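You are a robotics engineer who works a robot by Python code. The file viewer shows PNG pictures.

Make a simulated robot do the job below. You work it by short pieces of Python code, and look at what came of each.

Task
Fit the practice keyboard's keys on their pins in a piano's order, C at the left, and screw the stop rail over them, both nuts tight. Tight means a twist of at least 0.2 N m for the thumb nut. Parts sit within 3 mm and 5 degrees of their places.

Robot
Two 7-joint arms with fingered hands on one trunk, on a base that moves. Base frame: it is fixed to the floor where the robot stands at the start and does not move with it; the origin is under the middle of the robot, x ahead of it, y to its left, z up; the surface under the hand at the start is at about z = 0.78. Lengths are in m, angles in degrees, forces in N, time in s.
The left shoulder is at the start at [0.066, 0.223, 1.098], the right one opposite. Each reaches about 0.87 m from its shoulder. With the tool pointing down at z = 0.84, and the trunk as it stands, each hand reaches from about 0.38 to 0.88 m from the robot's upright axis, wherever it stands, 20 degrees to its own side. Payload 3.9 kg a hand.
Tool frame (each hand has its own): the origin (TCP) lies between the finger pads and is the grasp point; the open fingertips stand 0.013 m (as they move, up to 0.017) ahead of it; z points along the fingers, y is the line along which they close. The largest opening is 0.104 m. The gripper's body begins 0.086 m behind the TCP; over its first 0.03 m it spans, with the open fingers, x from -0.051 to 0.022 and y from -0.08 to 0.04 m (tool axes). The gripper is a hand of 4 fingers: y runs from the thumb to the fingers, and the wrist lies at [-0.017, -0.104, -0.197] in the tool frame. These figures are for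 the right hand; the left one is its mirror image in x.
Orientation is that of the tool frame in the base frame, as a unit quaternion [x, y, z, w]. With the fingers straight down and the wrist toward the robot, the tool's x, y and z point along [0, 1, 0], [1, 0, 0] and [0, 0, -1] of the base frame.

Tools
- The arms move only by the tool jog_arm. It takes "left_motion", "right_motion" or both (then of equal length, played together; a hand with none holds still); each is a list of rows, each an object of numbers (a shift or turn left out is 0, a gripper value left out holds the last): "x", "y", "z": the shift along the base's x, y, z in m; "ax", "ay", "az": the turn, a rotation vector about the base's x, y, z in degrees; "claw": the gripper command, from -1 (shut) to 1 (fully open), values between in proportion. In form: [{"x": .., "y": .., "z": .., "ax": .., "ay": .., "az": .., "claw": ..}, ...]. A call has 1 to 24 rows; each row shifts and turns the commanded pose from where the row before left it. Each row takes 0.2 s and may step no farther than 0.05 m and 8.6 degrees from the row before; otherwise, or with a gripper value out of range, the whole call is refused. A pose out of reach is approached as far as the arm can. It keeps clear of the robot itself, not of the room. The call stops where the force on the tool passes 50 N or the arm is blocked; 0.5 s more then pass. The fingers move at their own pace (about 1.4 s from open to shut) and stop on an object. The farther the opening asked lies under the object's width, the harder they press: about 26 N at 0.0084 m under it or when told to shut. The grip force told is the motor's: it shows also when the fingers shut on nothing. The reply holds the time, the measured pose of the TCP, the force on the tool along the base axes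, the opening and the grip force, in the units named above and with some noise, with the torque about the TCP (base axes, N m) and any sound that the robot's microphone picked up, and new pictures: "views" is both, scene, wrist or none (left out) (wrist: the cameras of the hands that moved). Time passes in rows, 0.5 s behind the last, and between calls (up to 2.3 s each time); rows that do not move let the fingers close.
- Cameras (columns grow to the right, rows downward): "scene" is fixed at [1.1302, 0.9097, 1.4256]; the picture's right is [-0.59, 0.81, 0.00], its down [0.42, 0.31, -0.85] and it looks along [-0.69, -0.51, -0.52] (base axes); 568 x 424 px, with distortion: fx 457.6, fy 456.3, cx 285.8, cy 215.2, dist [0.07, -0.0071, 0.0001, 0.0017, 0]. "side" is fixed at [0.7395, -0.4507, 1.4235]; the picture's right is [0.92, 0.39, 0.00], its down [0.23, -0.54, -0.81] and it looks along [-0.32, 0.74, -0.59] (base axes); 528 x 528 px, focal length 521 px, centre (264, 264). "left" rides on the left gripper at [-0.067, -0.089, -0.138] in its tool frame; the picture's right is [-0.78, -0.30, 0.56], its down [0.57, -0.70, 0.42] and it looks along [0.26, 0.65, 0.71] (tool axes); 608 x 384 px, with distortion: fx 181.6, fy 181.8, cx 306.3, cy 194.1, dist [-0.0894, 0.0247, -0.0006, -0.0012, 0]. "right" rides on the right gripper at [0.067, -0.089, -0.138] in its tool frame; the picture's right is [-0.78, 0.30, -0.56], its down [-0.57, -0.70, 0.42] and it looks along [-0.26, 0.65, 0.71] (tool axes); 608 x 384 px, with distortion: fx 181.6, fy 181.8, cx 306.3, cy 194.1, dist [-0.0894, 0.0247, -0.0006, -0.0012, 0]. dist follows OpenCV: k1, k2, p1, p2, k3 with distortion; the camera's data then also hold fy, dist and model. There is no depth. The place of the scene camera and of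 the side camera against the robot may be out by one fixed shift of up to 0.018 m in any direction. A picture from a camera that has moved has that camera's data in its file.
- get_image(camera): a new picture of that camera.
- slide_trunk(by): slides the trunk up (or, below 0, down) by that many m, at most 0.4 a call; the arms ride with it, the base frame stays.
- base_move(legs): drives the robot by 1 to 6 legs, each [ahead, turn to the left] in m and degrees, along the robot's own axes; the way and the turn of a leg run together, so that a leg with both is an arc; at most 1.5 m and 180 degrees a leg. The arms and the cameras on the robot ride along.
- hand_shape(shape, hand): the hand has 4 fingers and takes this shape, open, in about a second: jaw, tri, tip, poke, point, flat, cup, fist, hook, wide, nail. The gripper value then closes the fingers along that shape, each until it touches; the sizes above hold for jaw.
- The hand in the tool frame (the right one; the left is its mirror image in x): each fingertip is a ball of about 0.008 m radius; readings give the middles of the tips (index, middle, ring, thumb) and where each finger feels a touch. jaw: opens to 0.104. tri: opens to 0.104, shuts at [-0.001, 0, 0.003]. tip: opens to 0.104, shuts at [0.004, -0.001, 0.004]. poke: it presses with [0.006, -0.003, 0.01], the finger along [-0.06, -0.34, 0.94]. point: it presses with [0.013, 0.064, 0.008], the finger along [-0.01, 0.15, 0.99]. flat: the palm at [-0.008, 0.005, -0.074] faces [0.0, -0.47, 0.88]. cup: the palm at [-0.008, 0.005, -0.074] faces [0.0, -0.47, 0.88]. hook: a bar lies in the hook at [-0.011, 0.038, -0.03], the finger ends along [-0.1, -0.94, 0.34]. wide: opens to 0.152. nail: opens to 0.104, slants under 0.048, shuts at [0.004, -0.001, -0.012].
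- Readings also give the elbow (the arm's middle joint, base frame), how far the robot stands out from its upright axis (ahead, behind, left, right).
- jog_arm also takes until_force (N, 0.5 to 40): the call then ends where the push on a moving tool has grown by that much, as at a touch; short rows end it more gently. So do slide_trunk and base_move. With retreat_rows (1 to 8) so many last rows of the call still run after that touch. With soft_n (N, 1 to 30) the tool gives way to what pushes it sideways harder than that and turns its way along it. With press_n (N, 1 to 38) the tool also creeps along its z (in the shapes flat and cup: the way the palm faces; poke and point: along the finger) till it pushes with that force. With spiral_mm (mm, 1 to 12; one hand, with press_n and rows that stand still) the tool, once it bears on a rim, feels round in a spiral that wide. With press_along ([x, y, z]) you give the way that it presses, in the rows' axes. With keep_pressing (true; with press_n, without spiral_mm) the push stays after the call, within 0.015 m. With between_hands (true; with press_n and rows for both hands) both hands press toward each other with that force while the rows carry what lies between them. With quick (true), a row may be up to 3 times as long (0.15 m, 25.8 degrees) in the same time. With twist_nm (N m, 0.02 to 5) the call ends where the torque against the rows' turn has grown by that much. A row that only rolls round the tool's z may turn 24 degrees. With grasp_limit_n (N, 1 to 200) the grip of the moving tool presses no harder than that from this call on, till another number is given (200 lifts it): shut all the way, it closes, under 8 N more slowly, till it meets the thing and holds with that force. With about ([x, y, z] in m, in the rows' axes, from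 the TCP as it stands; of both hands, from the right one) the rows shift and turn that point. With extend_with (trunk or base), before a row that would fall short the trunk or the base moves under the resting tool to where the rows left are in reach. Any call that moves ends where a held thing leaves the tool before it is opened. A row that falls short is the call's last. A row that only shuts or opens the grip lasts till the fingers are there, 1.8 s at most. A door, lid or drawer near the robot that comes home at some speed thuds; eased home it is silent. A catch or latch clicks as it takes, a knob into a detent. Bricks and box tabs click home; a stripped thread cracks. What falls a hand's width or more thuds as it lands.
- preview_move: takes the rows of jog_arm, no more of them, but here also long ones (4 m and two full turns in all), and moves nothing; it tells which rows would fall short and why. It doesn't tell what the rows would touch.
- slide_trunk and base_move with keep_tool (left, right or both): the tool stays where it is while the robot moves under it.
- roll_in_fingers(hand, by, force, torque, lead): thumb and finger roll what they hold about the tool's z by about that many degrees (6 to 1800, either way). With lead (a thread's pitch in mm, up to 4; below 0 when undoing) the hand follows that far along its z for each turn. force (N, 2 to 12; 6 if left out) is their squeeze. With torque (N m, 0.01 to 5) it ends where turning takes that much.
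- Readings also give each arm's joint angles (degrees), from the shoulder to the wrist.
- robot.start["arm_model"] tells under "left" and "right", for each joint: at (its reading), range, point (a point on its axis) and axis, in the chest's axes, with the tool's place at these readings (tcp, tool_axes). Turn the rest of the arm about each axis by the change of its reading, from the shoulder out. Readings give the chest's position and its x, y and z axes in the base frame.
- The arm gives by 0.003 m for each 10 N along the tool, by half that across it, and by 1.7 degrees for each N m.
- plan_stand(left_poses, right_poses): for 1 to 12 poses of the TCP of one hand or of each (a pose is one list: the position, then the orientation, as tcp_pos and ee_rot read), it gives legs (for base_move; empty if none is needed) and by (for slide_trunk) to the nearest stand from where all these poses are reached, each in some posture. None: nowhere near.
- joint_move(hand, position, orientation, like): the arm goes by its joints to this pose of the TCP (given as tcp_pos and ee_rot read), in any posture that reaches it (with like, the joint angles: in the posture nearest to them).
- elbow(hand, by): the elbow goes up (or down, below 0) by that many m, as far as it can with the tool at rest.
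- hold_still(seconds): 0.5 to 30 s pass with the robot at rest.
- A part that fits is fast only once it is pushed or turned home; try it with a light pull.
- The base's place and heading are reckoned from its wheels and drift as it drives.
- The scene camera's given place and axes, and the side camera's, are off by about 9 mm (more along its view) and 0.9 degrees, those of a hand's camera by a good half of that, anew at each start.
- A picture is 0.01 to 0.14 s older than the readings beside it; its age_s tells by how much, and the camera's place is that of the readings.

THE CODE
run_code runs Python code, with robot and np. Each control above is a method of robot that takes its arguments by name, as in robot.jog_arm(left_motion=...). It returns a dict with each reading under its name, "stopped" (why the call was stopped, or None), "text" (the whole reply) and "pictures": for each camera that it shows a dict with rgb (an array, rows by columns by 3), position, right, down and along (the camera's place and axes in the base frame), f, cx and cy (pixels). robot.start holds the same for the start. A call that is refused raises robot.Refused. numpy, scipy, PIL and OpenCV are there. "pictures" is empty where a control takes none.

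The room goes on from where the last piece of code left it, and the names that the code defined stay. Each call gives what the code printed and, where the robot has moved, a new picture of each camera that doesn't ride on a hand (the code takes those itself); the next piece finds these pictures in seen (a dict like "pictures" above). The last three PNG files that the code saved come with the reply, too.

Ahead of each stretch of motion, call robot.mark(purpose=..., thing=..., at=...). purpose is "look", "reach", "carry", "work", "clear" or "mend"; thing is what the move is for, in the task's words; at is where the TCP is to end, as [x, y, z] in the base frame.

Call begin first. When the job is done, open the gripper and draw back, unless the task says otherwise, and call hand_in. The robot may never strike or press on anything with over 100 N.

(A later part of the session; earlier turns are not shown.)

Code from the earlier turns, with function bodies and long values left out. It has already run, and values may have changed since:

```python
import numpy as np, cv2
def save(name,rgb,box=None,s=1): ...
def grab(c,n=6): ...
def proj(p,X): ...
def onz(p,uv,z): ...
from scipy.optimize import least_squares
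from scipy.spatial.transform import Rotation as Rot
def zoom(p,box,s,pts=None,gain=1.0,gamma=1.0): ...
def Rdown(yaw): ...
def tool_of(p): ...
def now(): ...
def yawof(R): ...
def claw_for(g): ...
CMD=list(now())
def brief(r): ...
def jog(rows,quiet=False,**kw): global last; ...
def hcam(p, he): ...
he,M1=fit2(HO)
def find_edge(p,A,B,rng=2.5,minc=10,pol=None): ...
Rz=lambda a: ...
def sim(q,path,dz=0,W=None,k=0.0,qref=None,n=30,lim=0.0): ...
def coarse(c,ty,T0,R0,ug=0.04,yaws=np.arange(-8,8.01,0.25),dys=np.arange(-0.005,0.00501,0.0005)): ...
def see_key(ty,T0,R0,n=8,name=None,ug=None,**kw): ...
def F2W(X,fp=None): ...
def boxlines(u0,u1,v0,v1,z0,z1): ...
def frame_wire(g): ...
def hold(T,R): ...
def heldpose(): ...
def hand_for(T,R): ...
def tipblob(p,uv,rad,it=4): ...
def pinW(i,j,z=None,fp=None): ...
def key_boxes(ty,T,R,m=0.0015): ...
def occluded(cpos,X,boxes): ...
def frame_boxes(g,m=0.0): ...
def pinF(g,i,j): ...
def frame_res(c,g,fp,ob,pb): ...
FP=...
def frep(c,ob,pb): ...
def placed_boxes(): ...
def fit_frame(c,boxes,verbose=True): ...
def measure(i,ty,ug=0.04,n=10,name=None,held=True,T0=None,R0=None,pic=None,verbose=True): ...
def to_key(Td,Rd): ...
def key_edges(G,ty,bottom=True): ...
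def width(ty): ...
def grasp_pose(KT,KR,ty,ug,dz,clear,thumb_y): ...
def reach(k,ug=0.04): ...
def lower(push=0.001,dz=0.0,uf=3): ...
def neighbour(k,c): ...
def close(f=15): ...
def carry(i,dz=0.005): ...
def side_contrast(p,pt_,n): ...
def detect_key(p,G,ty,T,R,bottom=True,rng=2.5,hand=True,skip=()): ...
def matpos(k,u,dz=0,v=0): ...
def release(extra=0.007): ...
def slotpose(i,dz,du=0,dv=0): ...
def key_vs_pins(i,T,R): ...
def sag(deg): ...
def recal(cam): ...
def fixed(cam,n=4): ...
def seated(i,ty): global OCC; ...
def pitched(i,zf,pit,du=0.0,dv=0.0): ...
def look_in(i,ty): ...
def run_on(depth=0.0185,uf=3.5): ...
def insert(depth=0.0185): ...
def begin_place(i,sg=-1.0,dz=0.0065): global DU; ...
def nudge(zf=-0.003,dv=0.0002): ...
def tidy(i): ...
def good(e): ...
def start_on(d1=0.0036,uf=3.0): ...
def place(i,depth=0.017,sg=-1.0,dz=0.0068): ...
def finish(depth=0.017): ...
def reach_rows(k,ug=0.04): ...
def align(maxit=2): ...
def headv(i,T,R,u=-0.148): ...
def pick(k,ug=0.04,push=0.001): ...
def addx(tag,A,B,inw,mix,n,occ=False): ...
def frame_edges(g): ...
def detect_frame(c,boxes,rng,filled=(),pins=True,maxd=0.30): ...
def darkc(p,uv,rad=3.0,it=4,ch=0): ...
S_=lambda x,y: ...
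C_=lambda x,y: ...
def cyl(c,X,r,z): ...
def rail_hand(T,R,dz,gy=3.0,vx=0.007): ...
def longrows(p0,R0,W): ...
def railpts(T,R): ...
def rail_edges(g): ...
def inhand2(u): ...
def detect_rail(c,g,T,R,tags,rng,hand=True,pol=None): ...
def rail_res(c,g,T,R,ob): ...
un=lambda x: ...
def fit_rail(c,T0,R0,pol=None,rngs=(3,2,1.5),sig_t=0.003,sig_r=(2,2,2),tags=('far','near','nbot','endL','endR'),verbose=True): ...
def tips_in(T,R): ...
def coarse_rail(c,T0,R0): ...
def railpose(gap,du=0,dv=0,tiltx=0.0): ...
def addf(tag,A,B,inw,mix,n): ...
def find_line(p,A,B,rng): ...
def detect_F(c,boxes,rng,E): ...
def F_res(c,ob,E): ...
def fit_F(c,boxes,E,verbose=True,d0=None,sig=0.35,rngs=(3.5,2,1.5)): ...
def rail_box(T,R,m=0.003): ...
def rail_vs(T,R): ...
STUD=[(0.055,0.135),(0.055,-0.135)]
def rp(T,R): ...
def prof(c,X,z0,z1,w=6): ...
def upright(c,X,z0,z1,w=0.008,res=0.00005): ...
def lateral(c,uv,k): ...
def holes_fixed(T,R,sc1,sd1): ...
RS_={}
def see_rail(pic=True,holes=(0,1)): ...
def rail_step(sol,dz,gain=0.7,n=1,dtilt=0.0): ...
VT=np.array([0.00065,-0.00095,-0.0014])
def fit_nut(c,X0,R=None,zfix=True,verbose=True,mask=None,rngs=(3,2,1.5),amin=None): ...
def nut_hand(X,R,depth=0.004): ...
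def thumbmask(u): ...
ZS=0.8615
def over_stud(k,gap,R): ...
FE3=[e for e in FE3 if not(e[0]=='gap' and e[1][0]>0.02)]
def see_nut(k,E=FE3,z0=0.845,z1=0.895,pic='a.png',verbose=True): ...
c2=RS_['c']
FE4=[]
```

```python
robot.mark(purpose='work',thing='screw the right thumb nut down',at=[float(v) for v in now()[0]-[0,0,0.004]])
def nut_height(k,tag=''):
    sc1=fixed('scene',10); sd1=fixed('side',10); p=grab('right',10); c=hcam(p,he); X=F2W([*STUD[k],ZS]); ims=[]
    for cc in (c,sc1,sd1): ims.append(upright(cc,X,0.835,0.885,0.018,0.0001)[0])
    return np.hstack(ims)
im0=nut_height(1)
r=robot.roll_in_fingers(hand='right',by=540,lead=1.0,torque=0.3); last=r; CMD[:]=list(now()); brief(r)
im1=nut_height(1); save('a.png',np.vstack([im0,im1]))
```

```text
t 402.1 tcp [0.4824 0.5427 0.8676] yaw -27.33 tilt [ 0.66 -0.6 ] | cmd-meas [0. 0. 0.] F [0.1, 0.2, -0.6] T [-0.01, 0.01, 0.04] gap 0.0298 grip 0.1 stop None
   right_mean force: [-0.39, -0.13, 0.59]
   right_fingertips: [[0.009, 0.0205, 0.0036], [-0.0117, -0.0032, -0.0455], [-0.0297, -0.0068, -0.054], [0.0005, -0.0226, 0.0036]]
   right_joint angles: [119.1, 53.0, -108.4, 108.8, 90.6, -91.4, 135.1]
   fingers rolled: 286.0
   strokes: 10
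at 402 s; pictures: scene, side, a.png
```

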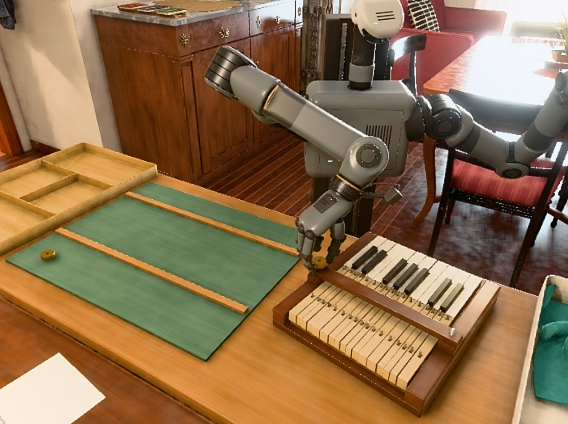

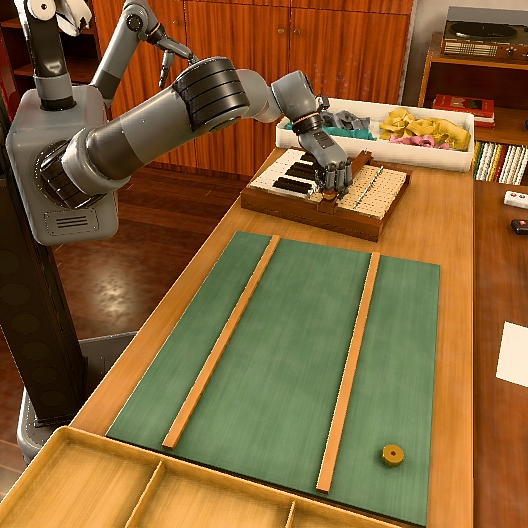

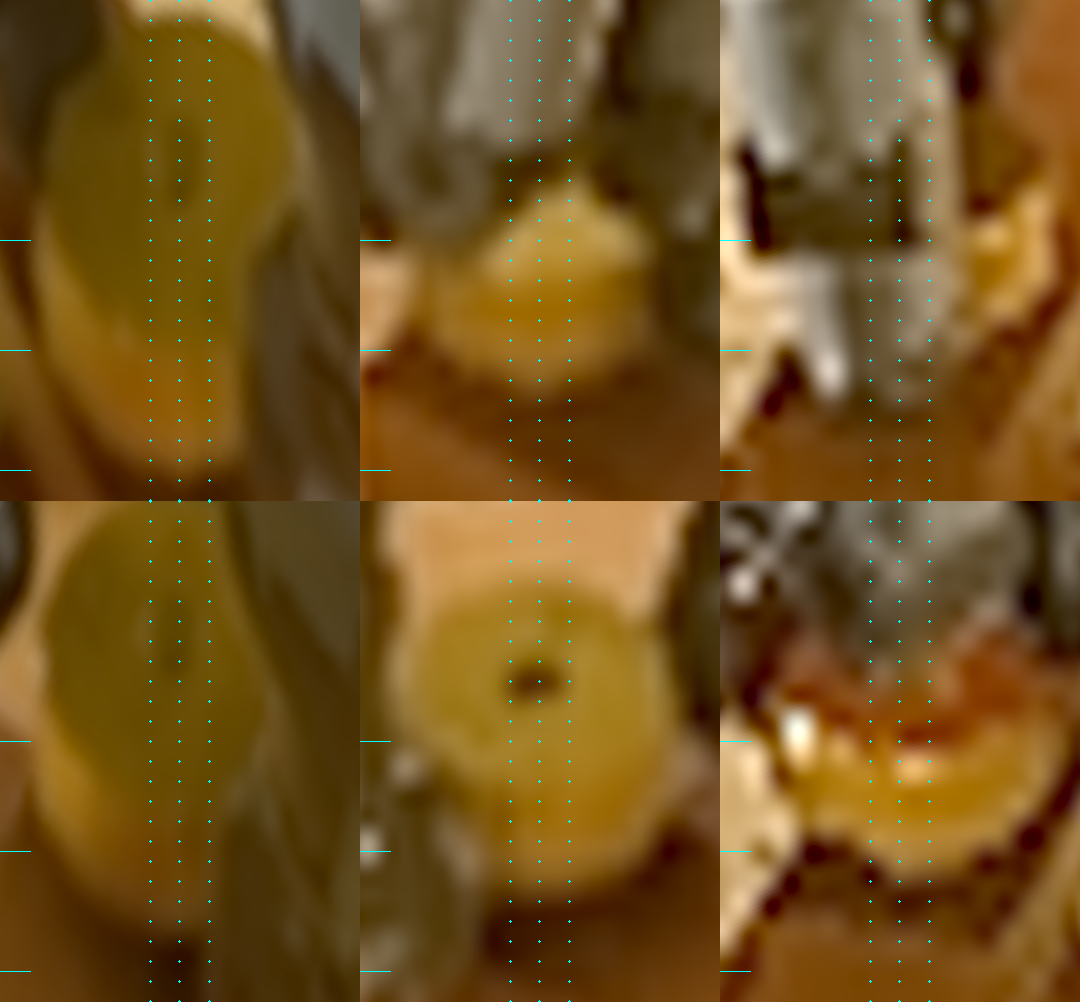

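```python
print(r['text']); print({k:v for k,v in r.items() if k not in('text','pictures') and not k.startswith('left')})
sc1=fixed('scene',10); X=F2W([*STUD[1],0.867]); uv=darkc(sc1,proj(sc1,X),2.6); print(lateral(sc1,uv,1))
p=grab('right',10); c=hcam(p,he)
save('a.png',np.hstack([zoom(c,(250,170,350,270),7,gamma=0.7),zoom(sc1,(295,240,345,290),14,gamma=0.7)]))
```

```text
clock: 402.1
left_tcp_pos: [-0.0924, 0.9145, 0.9271]
left_ee_rot: [0.454, 0.891, 0.001, 0.0]
left_ft_force: [0.8, 0.1, -0.1]
left_mean force: [0.12, -0.28, 0.08]
left_ft_torque: [0.0, 0.03, -0.02]
left_finger_gap: 0.1036
left_gripper_force: 0.1
left_shape: jaw
left_fingertips: [[-0.0117, 0.0588, 0.0032], [0.0109, 0.06, 0.0039], [0.0355, 0.0602, -0.0001], [0.0, -0.0605, 0.0005]]
left_joint angles: [-10.8, 54.7, 61.4, 131.2, 79.4, -110.6, 8.0]
left_elbow: [-0.3183, 0.7162, 0.831]
right_tcp_pos: [0.4826, 0.542, 0.8688]
right_ee_rot: [0.854, 0.52, 0.007, -0.002]
right_ft_force: [0.1, 0.2, -0.6]
right_mean force: [-0.39, -0.13, 0.59]
right_ft_torque: [-0.01, 0.01, 0.04]
right_finger_gap: 0.0298
right_gripper_force: 0.1
right_shape: tip
right_fingertips: [[0.009, 0.0205, 0.0036], [-0.0117, -0.0032, -0.0455], [-0.0297, -0.0068, -0.054], [0.0005, -0.0226, 0.0036]]
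right_joint angles: [119.1, 53.0, -108.4, 108.8, 90.6, -91.4, 135.1]
right_elbow: [0.3681, 0.2335, 1.1584]
trunk travel left (down, up): [-0.431, 0.509]
robot x, y, heading: [-0.0711, 0.3066, 36.0]
stands out: [0.625, 0.235, 0.557, 0.393]
chest position: [-0.0711, 0.3093, 0.9783]
chest axes: [[0.8088, 0.5881, -0.0001], [-0.5881, 0.8088, -0.0002], [0.0, 0.0002, 1.0]]
stops so far: 1
fingers rolled: 286.0
strokes: 10
{'stopped': None, 'clock': 402.1, 'right_tcp_pos': [0.4826, 0.542, 0.8688], 'right_ee_rot': [0.854, 0.52, 0.007, -0.002], 'right_ft_force': [0.1, 0.2, -0.6], 'right_mean force': [-0.39, -0.13, 0.59], 'right_ft_torque': [-0.01, 0.01, 0.04], 'right_finger_gap': 0.0298, 'right_gripper_force': 0.1, 'right_shape': 'tip', 'right_fingertips': [[0.009, 0.0205, 0.0036], [-0.0117, -0.0032, -0.0455], [-0.0297, -0.0068, -0.054], [0.0005, -0.0226, 0.0036]], 'right_joint angles': [119.1, 53.0, -108.4, 108.8, 90.6, -91.4, 135.1], 'right_elbow': [0.3681, 0.2335, 1.1584], 'trunk travel left (down, up)': [-0.431, 0.509], 'robot x, y, heading': [-0.0711, 0.3066, 36.0], 'stands out': [0.625, 0.235, 0.557, 0.393], 'chest position': [-0.0711, 0.3093, 0.9783], 'chest axes': [[0.8088, 0.5881, -0.0001], [-0.5881, 0.8088, -0.0002], [0.0, 0.0002, 1.0]], 'stops so far': 1, 'fingers rolled': 286.0, 'strokes': 10}
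(np.float64(-0.6924414091521585), array([-0.56398665,  0.82578391]), np.float64(0.8669322236194128))
at 402 s; pictures: a.png
```

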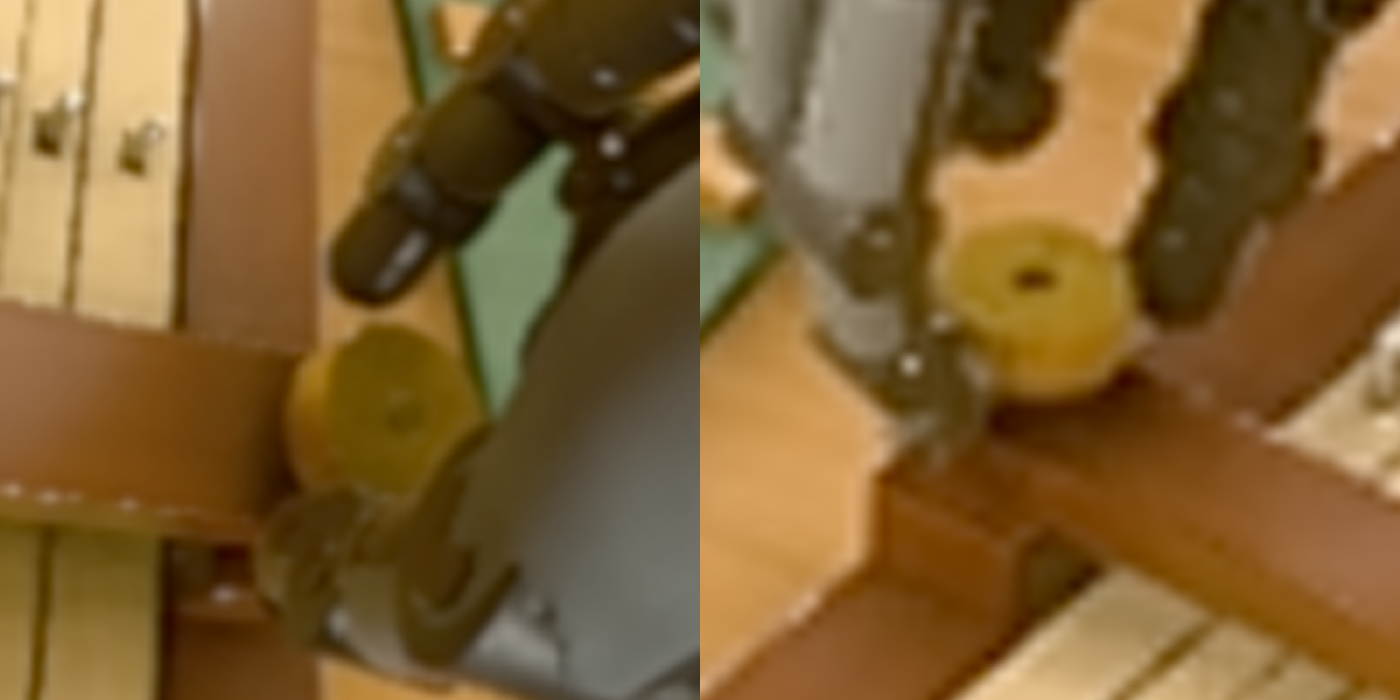

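```python
def shift_of(a,b,box):
    x0,y0,x1,y1=box; A=np.asarray(a['rgb'],np.float32).mean(2)[y0:y1,x0:x1]; B=np.asarray(b['rgb'],np.float32).mean(2)[y0:y1,x0:x1]
    M=np.eye(2,3,dtype=np.float32); cc,M=cv2.findTransformECC(A,B,M,cv2.MOTION_TRANSLATION,(3,100,1e-6),None,1); return M[:,2].round(2),round(cc,3)
sd1=fixed('side',10)
print('scene rear',shift_of(RS_['sc'],sc1,(280,320,420,420)),'scene left',shift_of(RS_['sc'],sc1,(420,290,510,400)),'side',shift_of(RS_['sd'],sd1,(355,170,415,245)))
t,Rt=now(); AX1=F2W([0.055,-0.135,0]); print('stud in the tool',((Rt.T@(AX1+[0,0,t[2]]-t)+VT)*1000).round(1))
PCS=np.array([0.0038,-0.0012,0])-VT*[1,1,0]
def at_stud(k,yaw,z): R=Rdown(yaw); X=F2W([*STUD[k],0]); return np.array([X[0],X[1],z])-R@PCS,R
path=[at_stud(1,y,0.867) for y in range(-20,211,20)]
for y,q in zip(range(-20,211,20),sim(last['right_joint angles'],path)): print(y,q)
print(robot.preview_move(right_motion=longrows(CMD[0],CMD[1],path))['text'][:400])
```

```text
scene rear (array([-0.28, -0.03], dtype=float32), 0.986) scene left (array([-0.31, -0.07], dtype=float32), 0.988) side (array([0.04, 0.15], dtype=float32), 0.953)
stud in the tool [-1.4 -3.9 -1.4]
-20 [ 110.   50. -115.  113.   77.  -80.  140.]
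0 [ 110.   56. -119.  119.   65.  -70.  127.]
20 [ 110.   63. -122.  122.   54.  -58.  112.]
40 [ 110.   68. -124.  123.   49.  -43.   94.]
60 [ 112.   70. -128.  120.   54.  -26.   72.]
80 [ 125.   60. -142.  116.  101.   -7.   20.]
100 [ 101.   70. -108.  106.  123.  -32.  -27.]
120 [ 92.  66. -95.  95. 134. -49. -55.]
140 [ 88.  59. -88.  84. 138. -66. -75.]
160 [ 87.  51. -85.  73. 138. -81. -92.]
180 [  87.   43.  -84.   64.  135.  -94. -108.]
200 [  88.   37.  -84.   58.  130. -105. -124.]
every row is in reach
right fingertips at the last pose, as now bent (base frame): [[0.46, 0.53, 0.863], [0.475, 0.557, 0.914], [0.472, 0.576, 0.922], [0.498, 0.553, 0.865]]
at 402 s; pictures: scene, side
```

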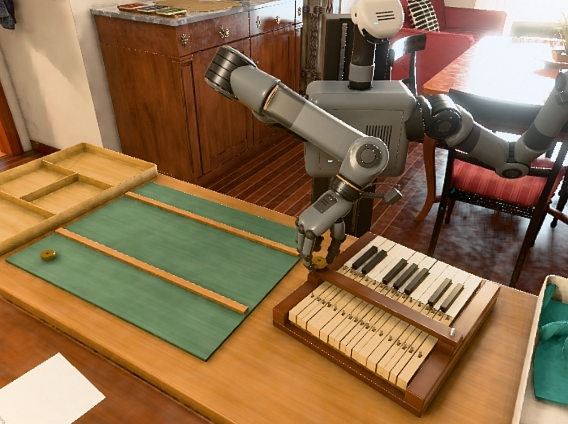

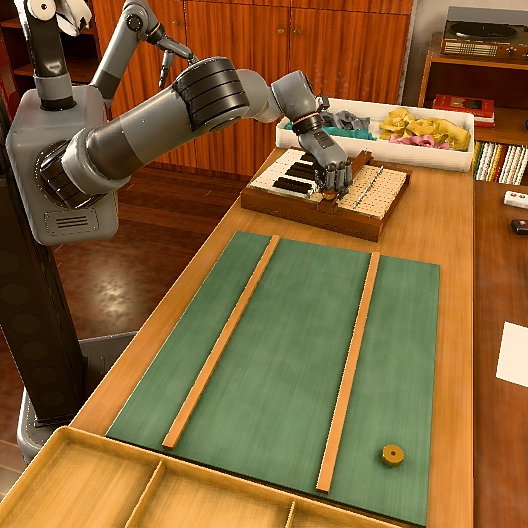

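```python
print('bg scene',shift_of(RS_['sc'],sc1,(20,240,240,370)),shift_of(RS_['sc'],sc1,(80,10,190,150)),'side',shift_of(RS_['sd'],sd1,(130,330,450,500)))
p=grab('right',14); c=hcam(p,he); t,Rt=tool_of(p)
def nut_rim(c,X0,skip=None,rngs=(3,2,1.5),R0=0.0139):
    """outline of the disc (far half of the top rim, near half of the bottom rim) -> centre at fixed height"""
    X=X0.copy()
    for rng in rngs:
        ob=[]
        for a in np.radians(np.arange(0,360,12)):
            n=np.array([np.cos(a),np.sin(a),0]); t_=np.array([-np.sin(a),np.cos(a),0]); near=n@(c['position']-X-n*R0)>0
            dz=np.array([0,0,-0.0092 if near else -0.0005]); Q=X+n*R0+dz
            if skip is not None and skip(proj(c,Q)): continue
            e=find_edge(c,Q-t_*0.0013,Q+t_*0.0013,rng,7,(Q-n*0.003,(-0.5,1.0,-1.0)))
            if e is not None: ob.append((n*R0+dz,e[0],e[1]))
        S=least_squares(lambda x:np.array([(proj(c,X0+np.r_[x,0]+o)-u)@n/0.3 for o,u,n in ob]),(X-X0)[:2],x_scale=0.001,loss='cauchy'); X=X0+np.r_[S.x,0]
    return X,[o[1] for o in ob],S.fun*0.3
X0=F2W([0.055,-0.135,0.8672]); Xr,pts,res=nut_rim(c,X0,lambda u:u[1]>238 or (u[0]>312 and u[1]>228))
print(Xr.round(4),(Xr-X0)*1000,res.round(1)); print('nut in the tool',((Rt.T@(Xr-t)+VT)*1000).round(1))
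save('a.png',np.hstack([zoom(c,(275,195,335,255),12,pts,gamma=0.7),zoom(c,(275,195,335,255),12,np.vstack([cyl(c,Xr,0.0139,Xr[2]),cyl(c,Xr,0.003,Xr[2])[::3]]),gamma=0.7)]))
```

```text
bg scene (array([-0.01, -0.01], dtype=float32), 0.999) (array([0.  , 0.01], dtype=float32), 0.934) side (array([0.01, 0.  ], dtype=float32), 0.996)
[0.481  0.5393 0.8672] [ 2.24074533 -2.91222848  0.        ] [-0.   0.   0.   0.   0.1 -0. ]
nut in the tool [-3.  -0.6 -1.1]
at 402 s; pictures: a.png
```

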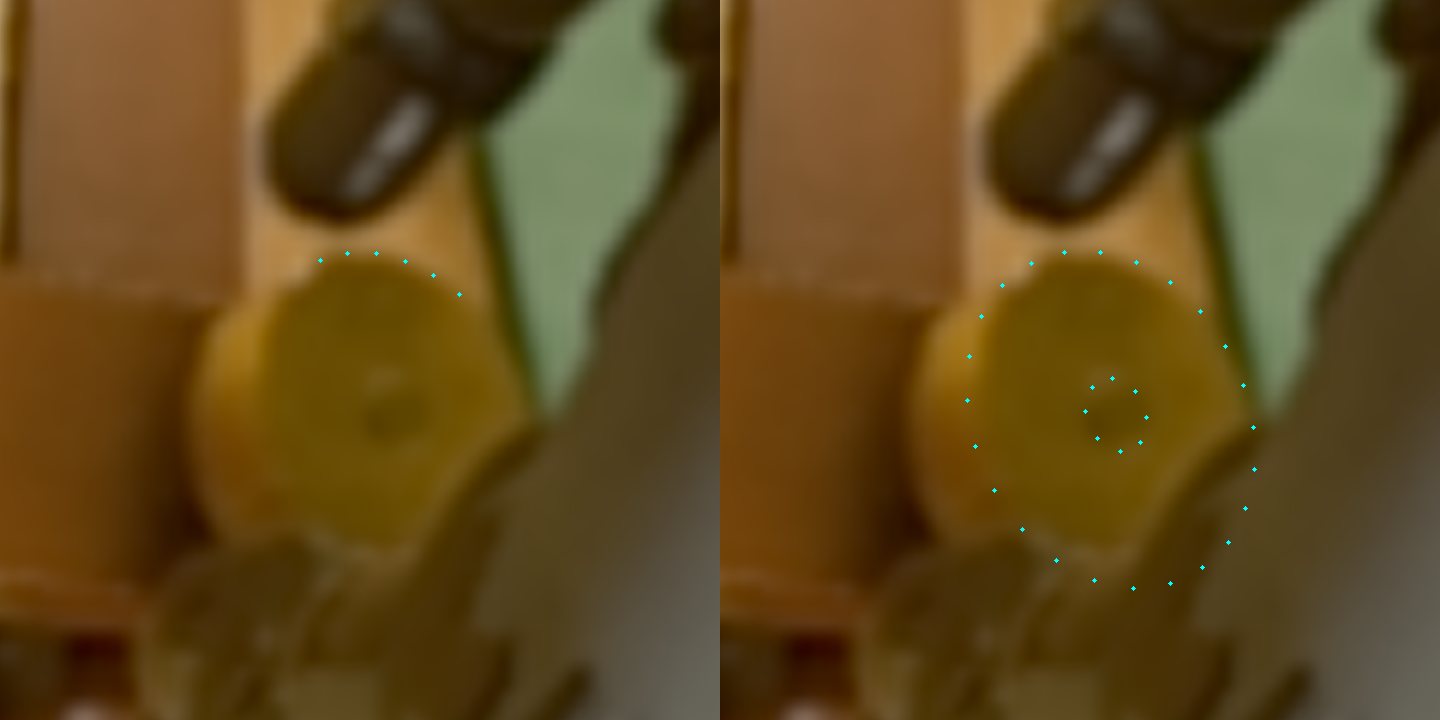

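```python
PCT=np.array([0.0040,-0.0012,0.0])   # where the nut's axis belongs in the tool
def turn(total,n,shift=(0,0,0),pre=(),post=(),ease=True,**kw):
    """turn about the upright through the pinch point; shift is spread over the rows"""
    global last
    w=np.ones(n)
    if ease and n>=4: w[0]=0.6; w[-1]=0.6
    w/=w.sum(); rows=list(pre)
    for f in w:
        d=dict(az=float(total*f))
        for k_,s in zip('xyz',shift):
            if abs(s)>0: d[k_]=float(s*f)
        rows.append(d)
    rows+=list(post); a=CMD[1]@PCT
    r=robot.jog_arm(right_motion=rows,about=[float(v) for v in a],**kw); last=r
    Rn=Rz(np.radians(total)); CMD[0]=CMD[0]+a+np.array(shift)-Rn@a; CMD[1]=Rn@CMD[1]
    if r['stopped'] or 'soft_n' in kw or 'press_n' in kw: CMD[:]=list(now())
    brief(r); return r
def nut_in_tool(k,z,pic='a.png'):
    p=grab('right',12); c=hcam(p,he); t,Rt=tool_of(p)
    X0=t+Rt@(PCT-VT); X0[2]=z
    best=None
    for dx in (-0.003,0,0.003):
        for dy in (-0.003,0,0.003):
            try: X,pts,res=nut_rim(c,X0+[dx,dy,0],lambda u:u[1]>238 or (u[0]>312 and u[1]>228))
            except Exception: continue
            sc_=(np.abs(res)<0.4).sum()
            if best is None or sc_>best[0]: best=(sc_,X,pts)
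    n,X,pts=best; q=Rt.T@(X-t)+VT
    print('  nut in the tool',(q*1000).round(1),'rim points',n,'place',(t+Rt@q).round(4))
    save(pic,np.hstack([zoom(c,(265,190,335,260),10,pts,gamma=0.7),zoom(c,(265,190,335,260),10,np.vstack([cyl(c,X,0.0139,X[2]),cyl(c,X,0.003,X[2])[::3]]),gamma=0.7)]))
    return q
robot.mark(purpose='work',thing='screw the right thumb nut down (wind the wrist back for the next stroke)',at=[0.481,0.543,0.867])
t,Rt=now(); sh=Rt@(np.array([-0.003,-0.0006,0])-PCT); sh[2]=0; print(sh*1000)
# level the hand too
lv=np.degrees(Rot.from_matrix(Rdown(yawof(CMD[1]))@CMD[1].T).as_rotvec())
r=jog([dict(claw=claw_for(0.044)),dict(x=float(sh[0]),y=float(sh[1]),ax=float(lv[0]),ay=float(lv[1]))],quiet=True)
try: r=turn(72,6)
except robot.Refused as ex: print('refused',ex)
q=nut_in_tool(1,0.8672)
```

```text
[-2.68013831 -6.4935582   0.        ]
t 405.0 tcp [0.483  0.5385 0.8685] yaw 44.87 tilt [-0.05 -0.01] | cmd-meas [ 1.1 -0.2 -0.9] F [0.4, 0.2, 0.5] T [0.01, -0.01, 0.0] gap 0.043 grip 0.0 stop None
   right_fingertips: [[0.0092, 0.0279, 0.0041], [-0.0117, -0.0032, -0.0455], [-0.0297, -0.0068, -0.054], [0.0003, -0.0302, 0.0035]]
   right_joint angles: [114.9, 77.7, -109.7, 124.0, 73.5, -50.9, 68.7]
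   right joints allow a turn about the tool's z of: [150.0, -200.0]
  nut in the tool [ 4.1  0.3 -0.1] rim points 10 place [0.4803 0.5415 0.8686]
at 405 s; pictures: scene, side, a.png
```

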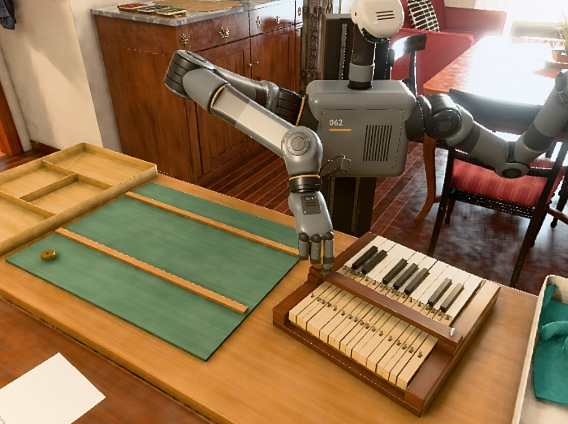

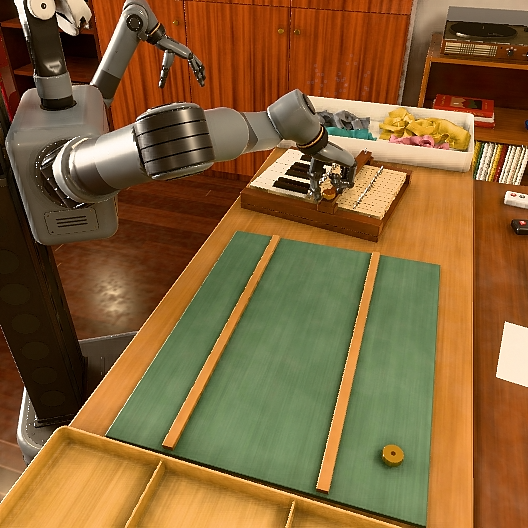

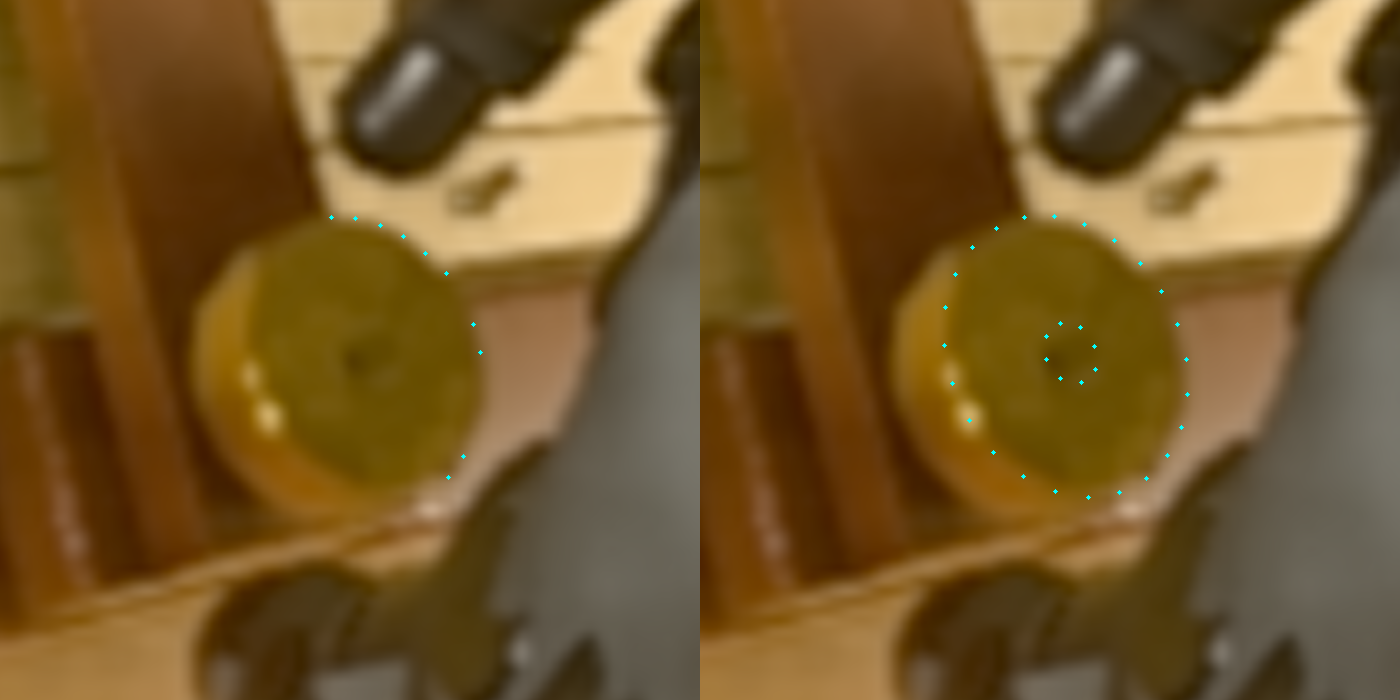

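```python
r=turn(130,11)
q=nut_in_tool(1,0.8672)
```

```text
t 407.5 tcp [0.4776 0.5436 0.8669] yaw 175.02 tilt [0.12 0.01] | cmd-meas [2.  0.9 0.7] F [0.7, -0.6, -1.0] T [0.0, -0.01, 0.03] gap 0.043 grip 0.1 stop None
   right_fingertips: [[0.0092, 0.0279, 0.0041], [-0.0117, -0.0032, -0.0455], [-0.0297, -0.0068, -0.054], [0.0003, -0.0302, 0.0035]]
   right_joint angles: [94.1, 48.9, -76.8, 65.6, 138.0, -101.8, -97.0]
   right joints allow a turn about the tool's z of: [280.0, -80.0]
  nut in the tool [ 2.8 -0.5 -1.7] rim points 7 place [0.4778 0.5407 0.8686]
at 407 s; pictures: scene, side, a.png
```

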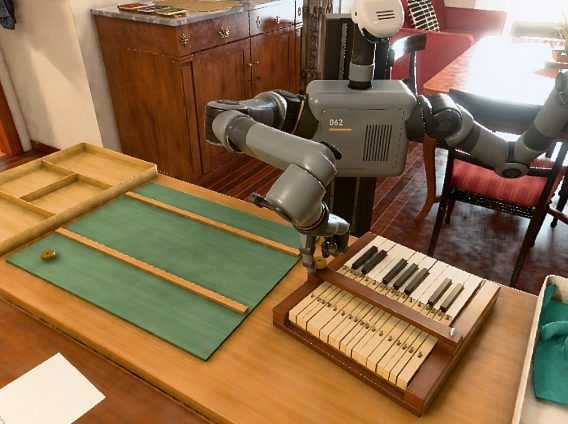

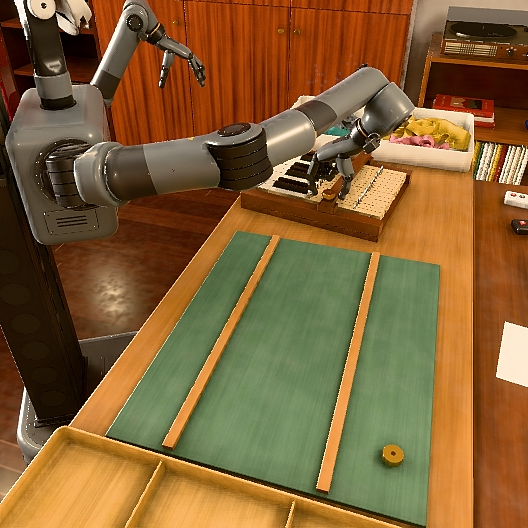

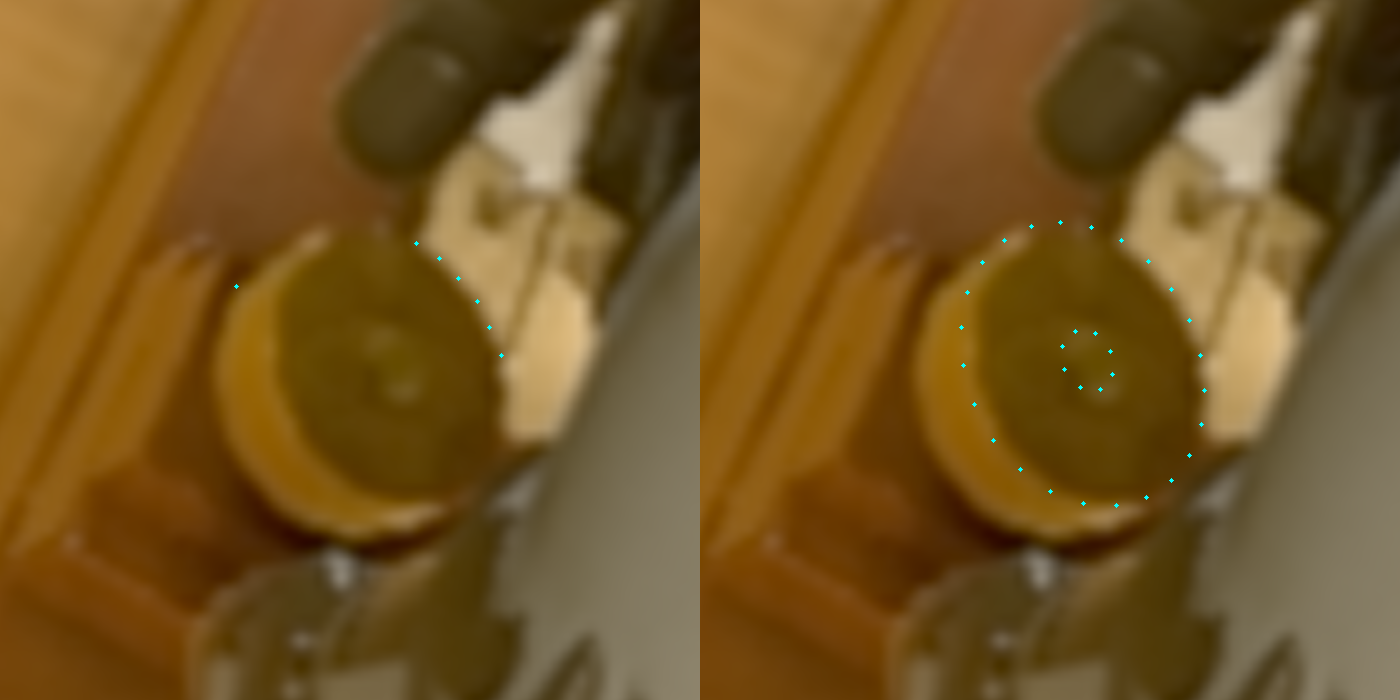

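```python
robot.mark(purpose='work',thing='screw the right thumb nut down',at=[0.481,0.543,0.866])
S0=dict(sc=fixed('scene',8),sd=fixed('side',8))
r=jog([dict(claw=-1)],grasp_limit_n=12)
try:
    r=turn(-175,17,soft_n=2,twist_nm=0.15)
except robot.Refused as ex: print('refused',ex)
def moved():
    a=fixed('scene',8); b=fixed('side',8)
    print('  keyboard shift px: scene',shift_of(S0['sc'],a,(280,320,420,420))[0],shift_of(S0['sc'],a,(420,290,510,400))[0],'side',shift_of(S0['sd'],b,(355,200,415,245))[0])
    return a,b
a,b=moved()
q=nut_in_tool(1,0.8667)
save('b.png',np.hstack([upright(cc,F2W([*STUD[1],ZS]),0.835,0.885,0.018,0.0001)[0] for cc in (S0['sc'],a,S0['sd'],b)]))
```

```text
t 409.2 tcp [0.4793 0.5433 0.8681] yaw 174.71 tilt [ 0.03 -0.18] | cmd-meas [ 0.3  1.1 -0.5] F [0.1, -1.3, 0.2] T [0.0, 0.04, -0.01] gap 0.0215 grip 12.2 stop None
   right_mean force: [0.0, 0.06, 0.26]
   right_fingertips: [[0.008, 0.0163, 0.0038], [-0.0113, -0.0027, -0.0522], [-0.0308, -0.0078, -0.0596], [-0.0013, -0.0198, 0.003]]
   right_touch: [[0.0069, 0.0112, 0.004], -, -, [-0.0002, -0.0141, 0.0031]]
   right_joint angles: [94.2, 49.0, -76.9, 65.6, 138.0, -101.7, -96.7]
   right joints allow a turn about the tool's z of: [280.0, -80.0]
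t 413.0 tcp [0.4781 0.5381 0.8662] yaw -2.01 tilt [ 0.23 -0.18] | cmd-meas [0. 0. 0.] F [-0.5, 2.9, 0.6] T [0.08, -0.03, 0.02] gap 0.0217 grip 11.3 stop None
   right_fingertips: [[0.0077, 0.0169, 0.0041], [-0.0109, -0.0023, -0.0574], [-0.03, -0.0048, -0.0642], [-0.0001, -0.0184, 0.0029]]
   right_touch: [[0.0073, 0.0115, 0.0044], -, -, [0.0006, -0.0126, 0.0018]]
   right_joint angles: [106.5, 64.8, -96.3, 119.5, 73.2, -87.4, 114.5]
   right joints allow a turn about the tool's z of: [100.0, -250.0]
  keyboard shift px: scene [-0.   -0.02] [-0.01 -0.02] side [0.05 0.05]
  nut in the tool [ 2.9 -1.1 -1.9] rim points 6 place [0.4771 0.541  0.8681]
at 413 s; pictures: scene, side, a.png, b.png
```

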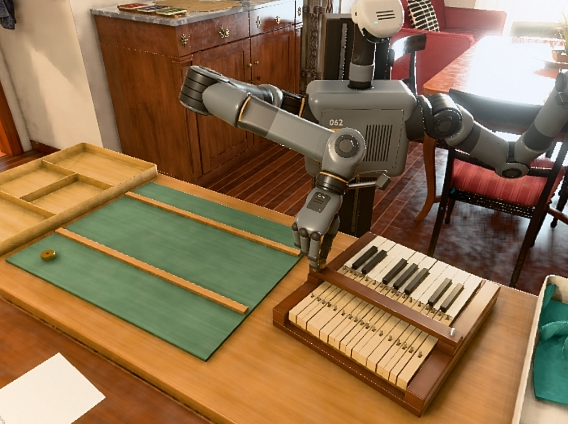

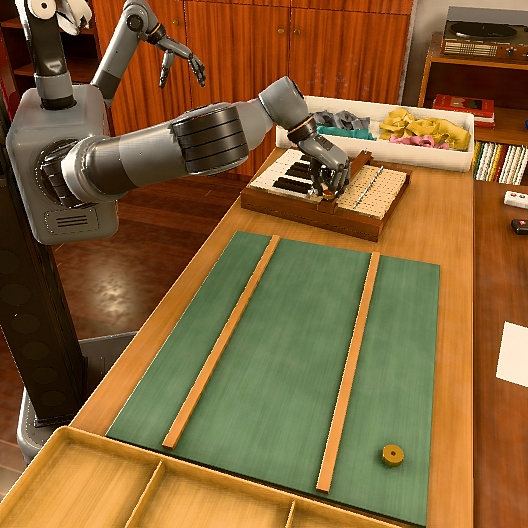

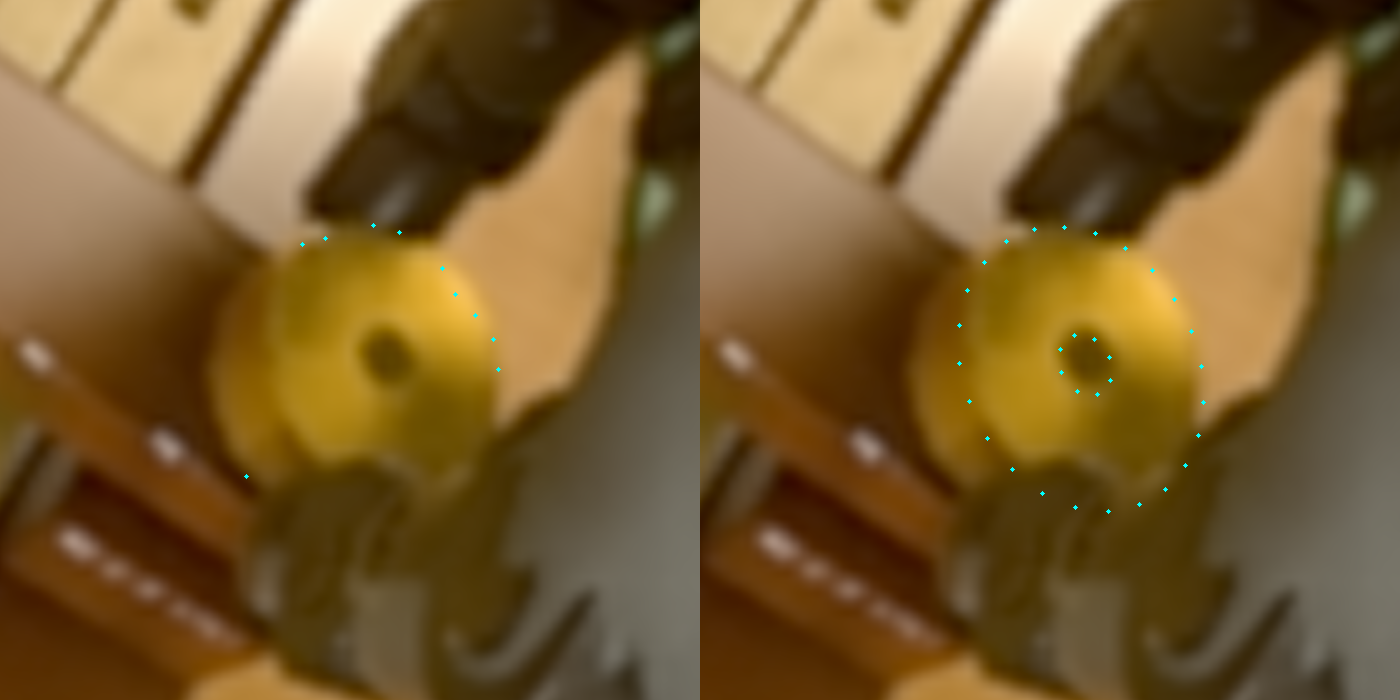

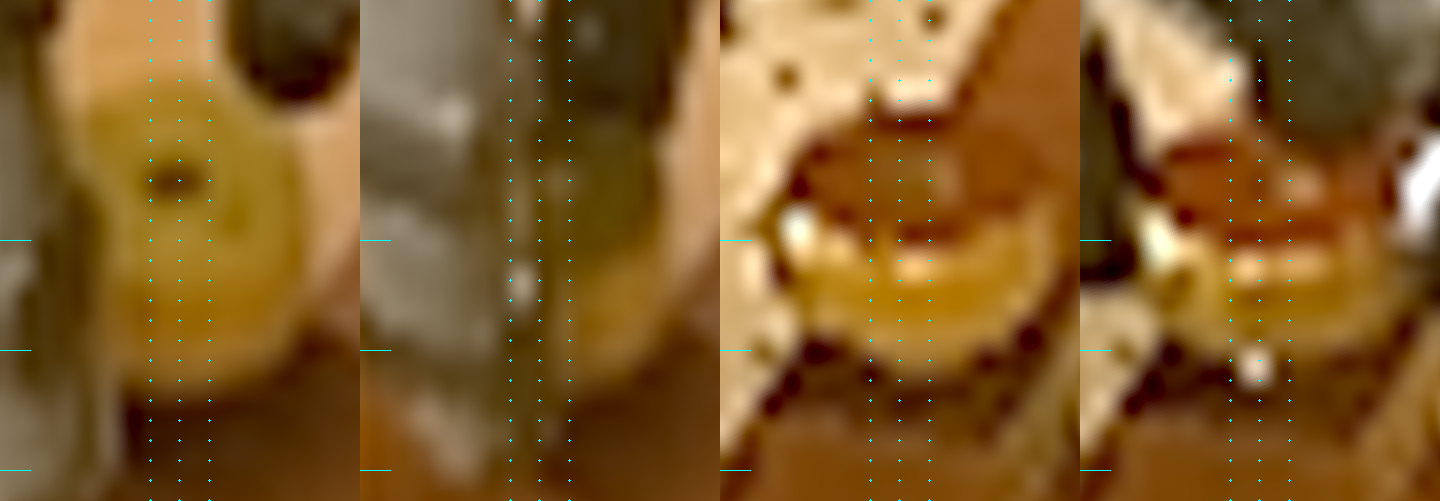

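```python
HOME={1:np.array([0.4796,0.5444,0.8676])+Rdown(175)@PCT+[0.0,0.0006,0]}; YA={1:175.0}
def nut_z(k,z0):
    a=fixed('scene',12); uv=darkc(a,proj(a,F2W([*STUD[k],z0])),2.6,ch=1); l,n,z=lateral(a,uv,k); return z,l,a
def wind_back(k,dz,n=9,gap=0.042):
    tot=(YA[k]-yawof(CMD[1]))%360; HOME[k][2]+=dz
    sh=HOME[k]-(CMD[0]+CMD[1]@PCT)
    lv=np.degrees(Rot.from_matrix(Rdown(yawof(CMD[1]))@CMD[1].T).as_rotvec())
    pre=[dict(claw=claw_for(gap))]
    global last
    w=np.ones(n); w[0]=0.6; w[-1]=0.5; w/=w.sum(); a=CMD[1]@PCT
    rows=pre+[dict(az=float(tot*f)) for f in w]
    fix=dict(x=float(sh[0]),y=float(sh[1]),z=float(sh[2]))
    # the first and last rows are short enough to carry the small shift and the levelling
    rows=pre+[dict(az=7.0,ax=float(lv[0]),ay=float(lv[1]),**fix)]+[dict(az=float((tot-14)/(n-1)))]*(n-1)+[dict(az=7.0)]
    r=robot.jog_arm(right_motion=rows,about=[float(v) for v in a]); last=r
    CMD[1]=Rdown(YA[k]); CMD[0]=HOME[k]-CMD[1]@PCT
    if r['stopped']: CMD[:]=list(now())
    t,Rt=now(); print('  back: t',r['clock'],t.round(4),'yaw %.1f'%yawof(Rt),'F',r['right_ft_force'],r['right_joint angles'],r['stopped'])
    return r
def stroke(total=-175,n=15,tw=0.15,f=12):
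    r=jog([dict(claw=-1)],grasp_limit_n=f,quiet=True); print('  grip: F',r['right_mean force'],'touch',r.get('right_touch'),'gap',r['right_finger_gap'])
    return turn(total,n,soft_n=2,twist_nm=tw)
print('start z',lateral(S0['sc'],darkc(S0['sc'],proj(S0['sc'],F2W([*STUD[1],0.867])),2.6,ch=1),1))
ZN=0.8667
for it in range(2):
    r=wind_back(1,-0.0005)
    z,l,a=nut_z(1,ZN); print('  nut top z %.4f lat %.2f'%(z,l)); q=nut_in_tool(1,ZN)
    if r['stopped'] or np.linalg.norm(q[:2]-PCT[:2])>0.003: break
    r=stroke(); ZN-=0.0005
    if r['stopped']: break
moved();
```

```text
start z (np.float64(-0.6675023551544825), array([-0.56398665,  0.82578391]), np.float64(0.8668593378086621))
  back: t 416.5 [0.4806 0.5426 0.8667] yaw 175.2 F [0.4, 0.0, 0.1] [90.4, 48.0, -70.2, 65.4, 133.3, -104.3, -95.1] None
  nut top z 0.8665 lat -0.63
  nut in the tool [ 3.1  1.  -1.4] rim points 7 place [0.4793 0.5397 0.8681]
  grip: F [-0.19, 0.06, 0.01] touch [[0.0067, 0.0131, 0.0033], None, None, [0.0005, -0.0137, 0.0014]] gap 0.0253
t 421.5 tcp [0.4794 0.5374 0.8673] yaw -2.64 tilt [ 0.9  -0.07] | cmd-meas [0. 0. 0.] F [1.2, 3.3, 0.5] T [0.01, -0.05, 0.03] gap 0.0225 grip 12.3 stop None
   right_fingertips: [[0.0081, 0.0166, 0.0032], [-0.0112, -0.0031, -0.057], [-0.03, -0.0046, -0.0639], [-0.0011, -0.0194, 0.0017]]
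   right_touch: [[0.007, 0.0132, 0.0033], -, -, [0.0013, -0.0126, 0.002]]
   right_joint angles: [97.4, 64.6, -86.4, 119.4, 69.3, -92.7, 113.8]
   right joints allow a turn about the tool's z of: [100.0, -250.0]
  back: t 425.1 [0.4773 0.5442 0.8665] yaw 175.5 F [0.7, 0.3, -0.2] [87.9, 47.6, -65.1, 66.3, 130.4, -105.7, -93.5] None
  nut top z 0.8657 lat -0.70
  nut in the tool [ 3.6 -0.7 -1.1] rim points 6 place [0.4777 0.5406 0.8676]
  grip: F [-0.94, -0.34, -0.04] touch [[0.0063, 0.0114, 0.0048], None, None, [0.0026, -0.015, 0.0029]] gap 0.0197
t 430.4 tcp [0.4822 0.5373 0.8677] yaw -0.08 tilt [0.02 0.22] | cmd-meas [0. 0. 0.] F [2.6, 0.1, 0.7] T [0.01, -0.02, 0.02] gap 0.0204 grip 8.8 stop None
   right_fingertips: [[0.0078, 0.0166, 0.0039], [-0.0116, -0.0019, -0.0586], [-0.03, -0.005, -0.0635], [0.001, -0.0224, 0.0034]]
   right_touch: [[0.0077, 0.0105, 0.0044], -, -, [0.0029, -0.0167, 0.0032]]
   right_joint angles: [91.8, 64.4, -80.1, 118.9, 67.0, -95.1, 109.1]
   right joints allow a turn about the tool's z of: [110.0, -250.0]
  keyboard shift px: scene [-0.02 -0.02] [-0.02 -0.  ] side [0.05 0.06]
at 430 s; pictures: scene, side, a.png
```

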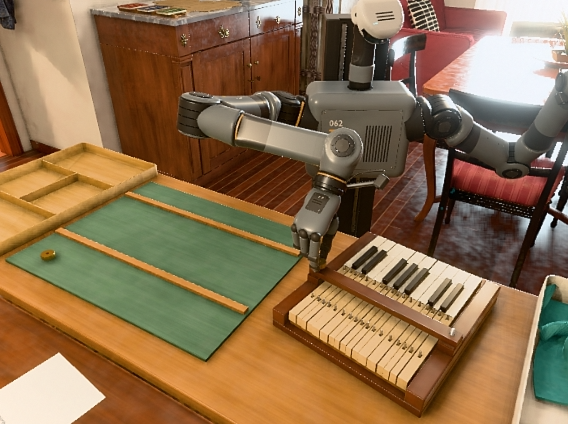

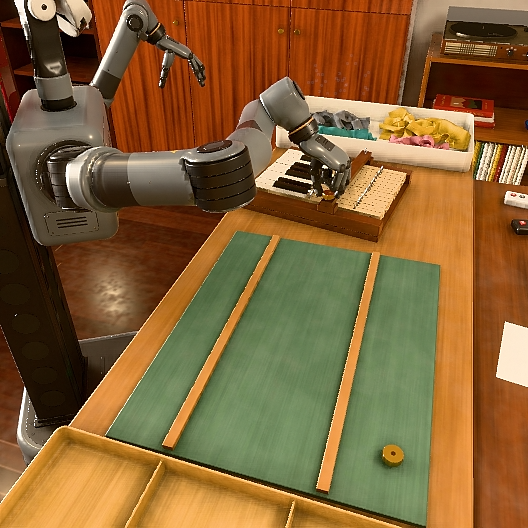

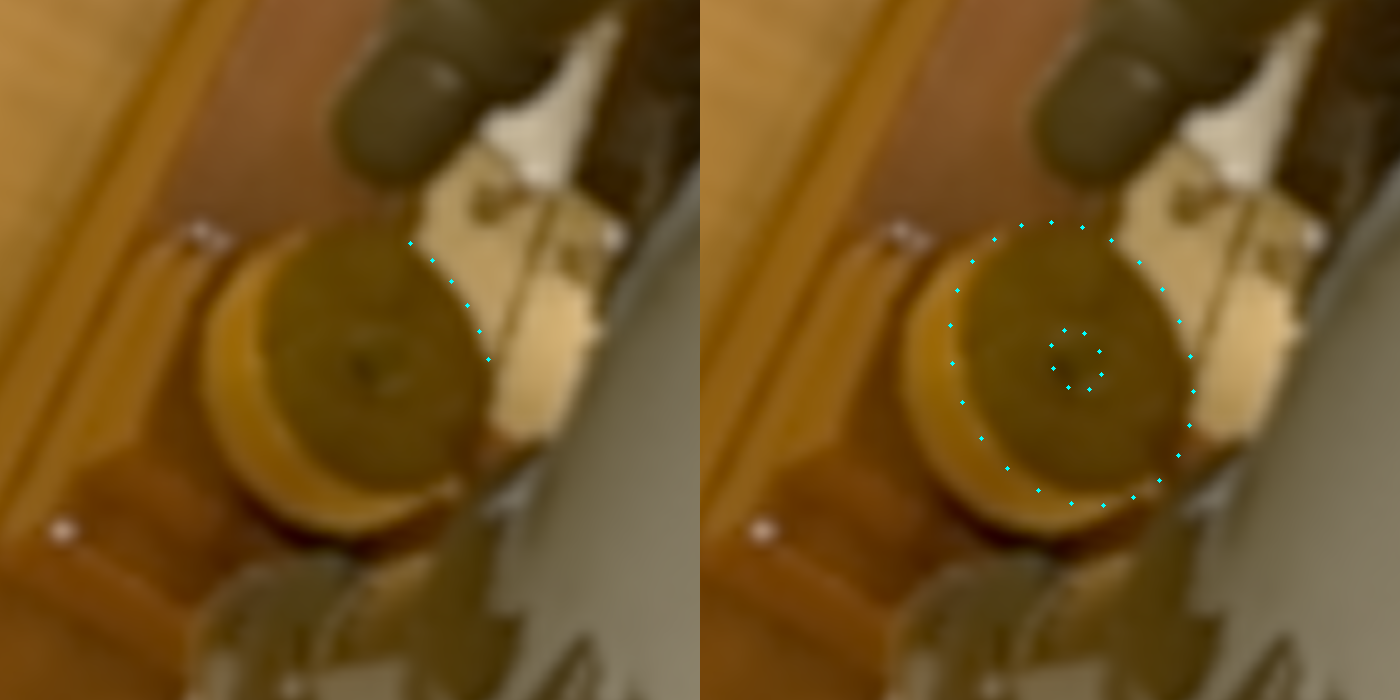

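```python
YA[1]=172.0
for it in range(5):
    r=wind_back(1,-0.0005)
    z,l,a=nut_z(1,ZN); print('  nut top z %.4f lat %.2f'%(z,l)); q=nut_in_tool(1,ZN)
    if r['stopped'] or np.linalg.norm(q[:2]-PCT[:2])>0.003: print('off centre'); break
    r=stroke(-172); ZN-=0.0005
    if r['stopped'] or yawof(now()[1])>8 or abs(r['right_ft_torque'][2])>0.09: break
moved();
```

```text
back: t 433.9 [0.4742 0.5454 0.8663] yaw 171.9 F [-7.1, 2.0, -1.3] [85.1, 48.3, -61.0, 68.5, 128.7, -104.7, -88.8] None
  nut top z 0.8570 lat -1.43
  nut in the tool [ 7.  9. -1.] rim points 9 place [0.4647 0.5394 0.8671]
off centre
  keyboard shift px: scene [ 0.01 -5.71] [ 1.2  -3.41] side [-6.24 -0.02]
at 435 s; pictures: scene, side, a.png
```

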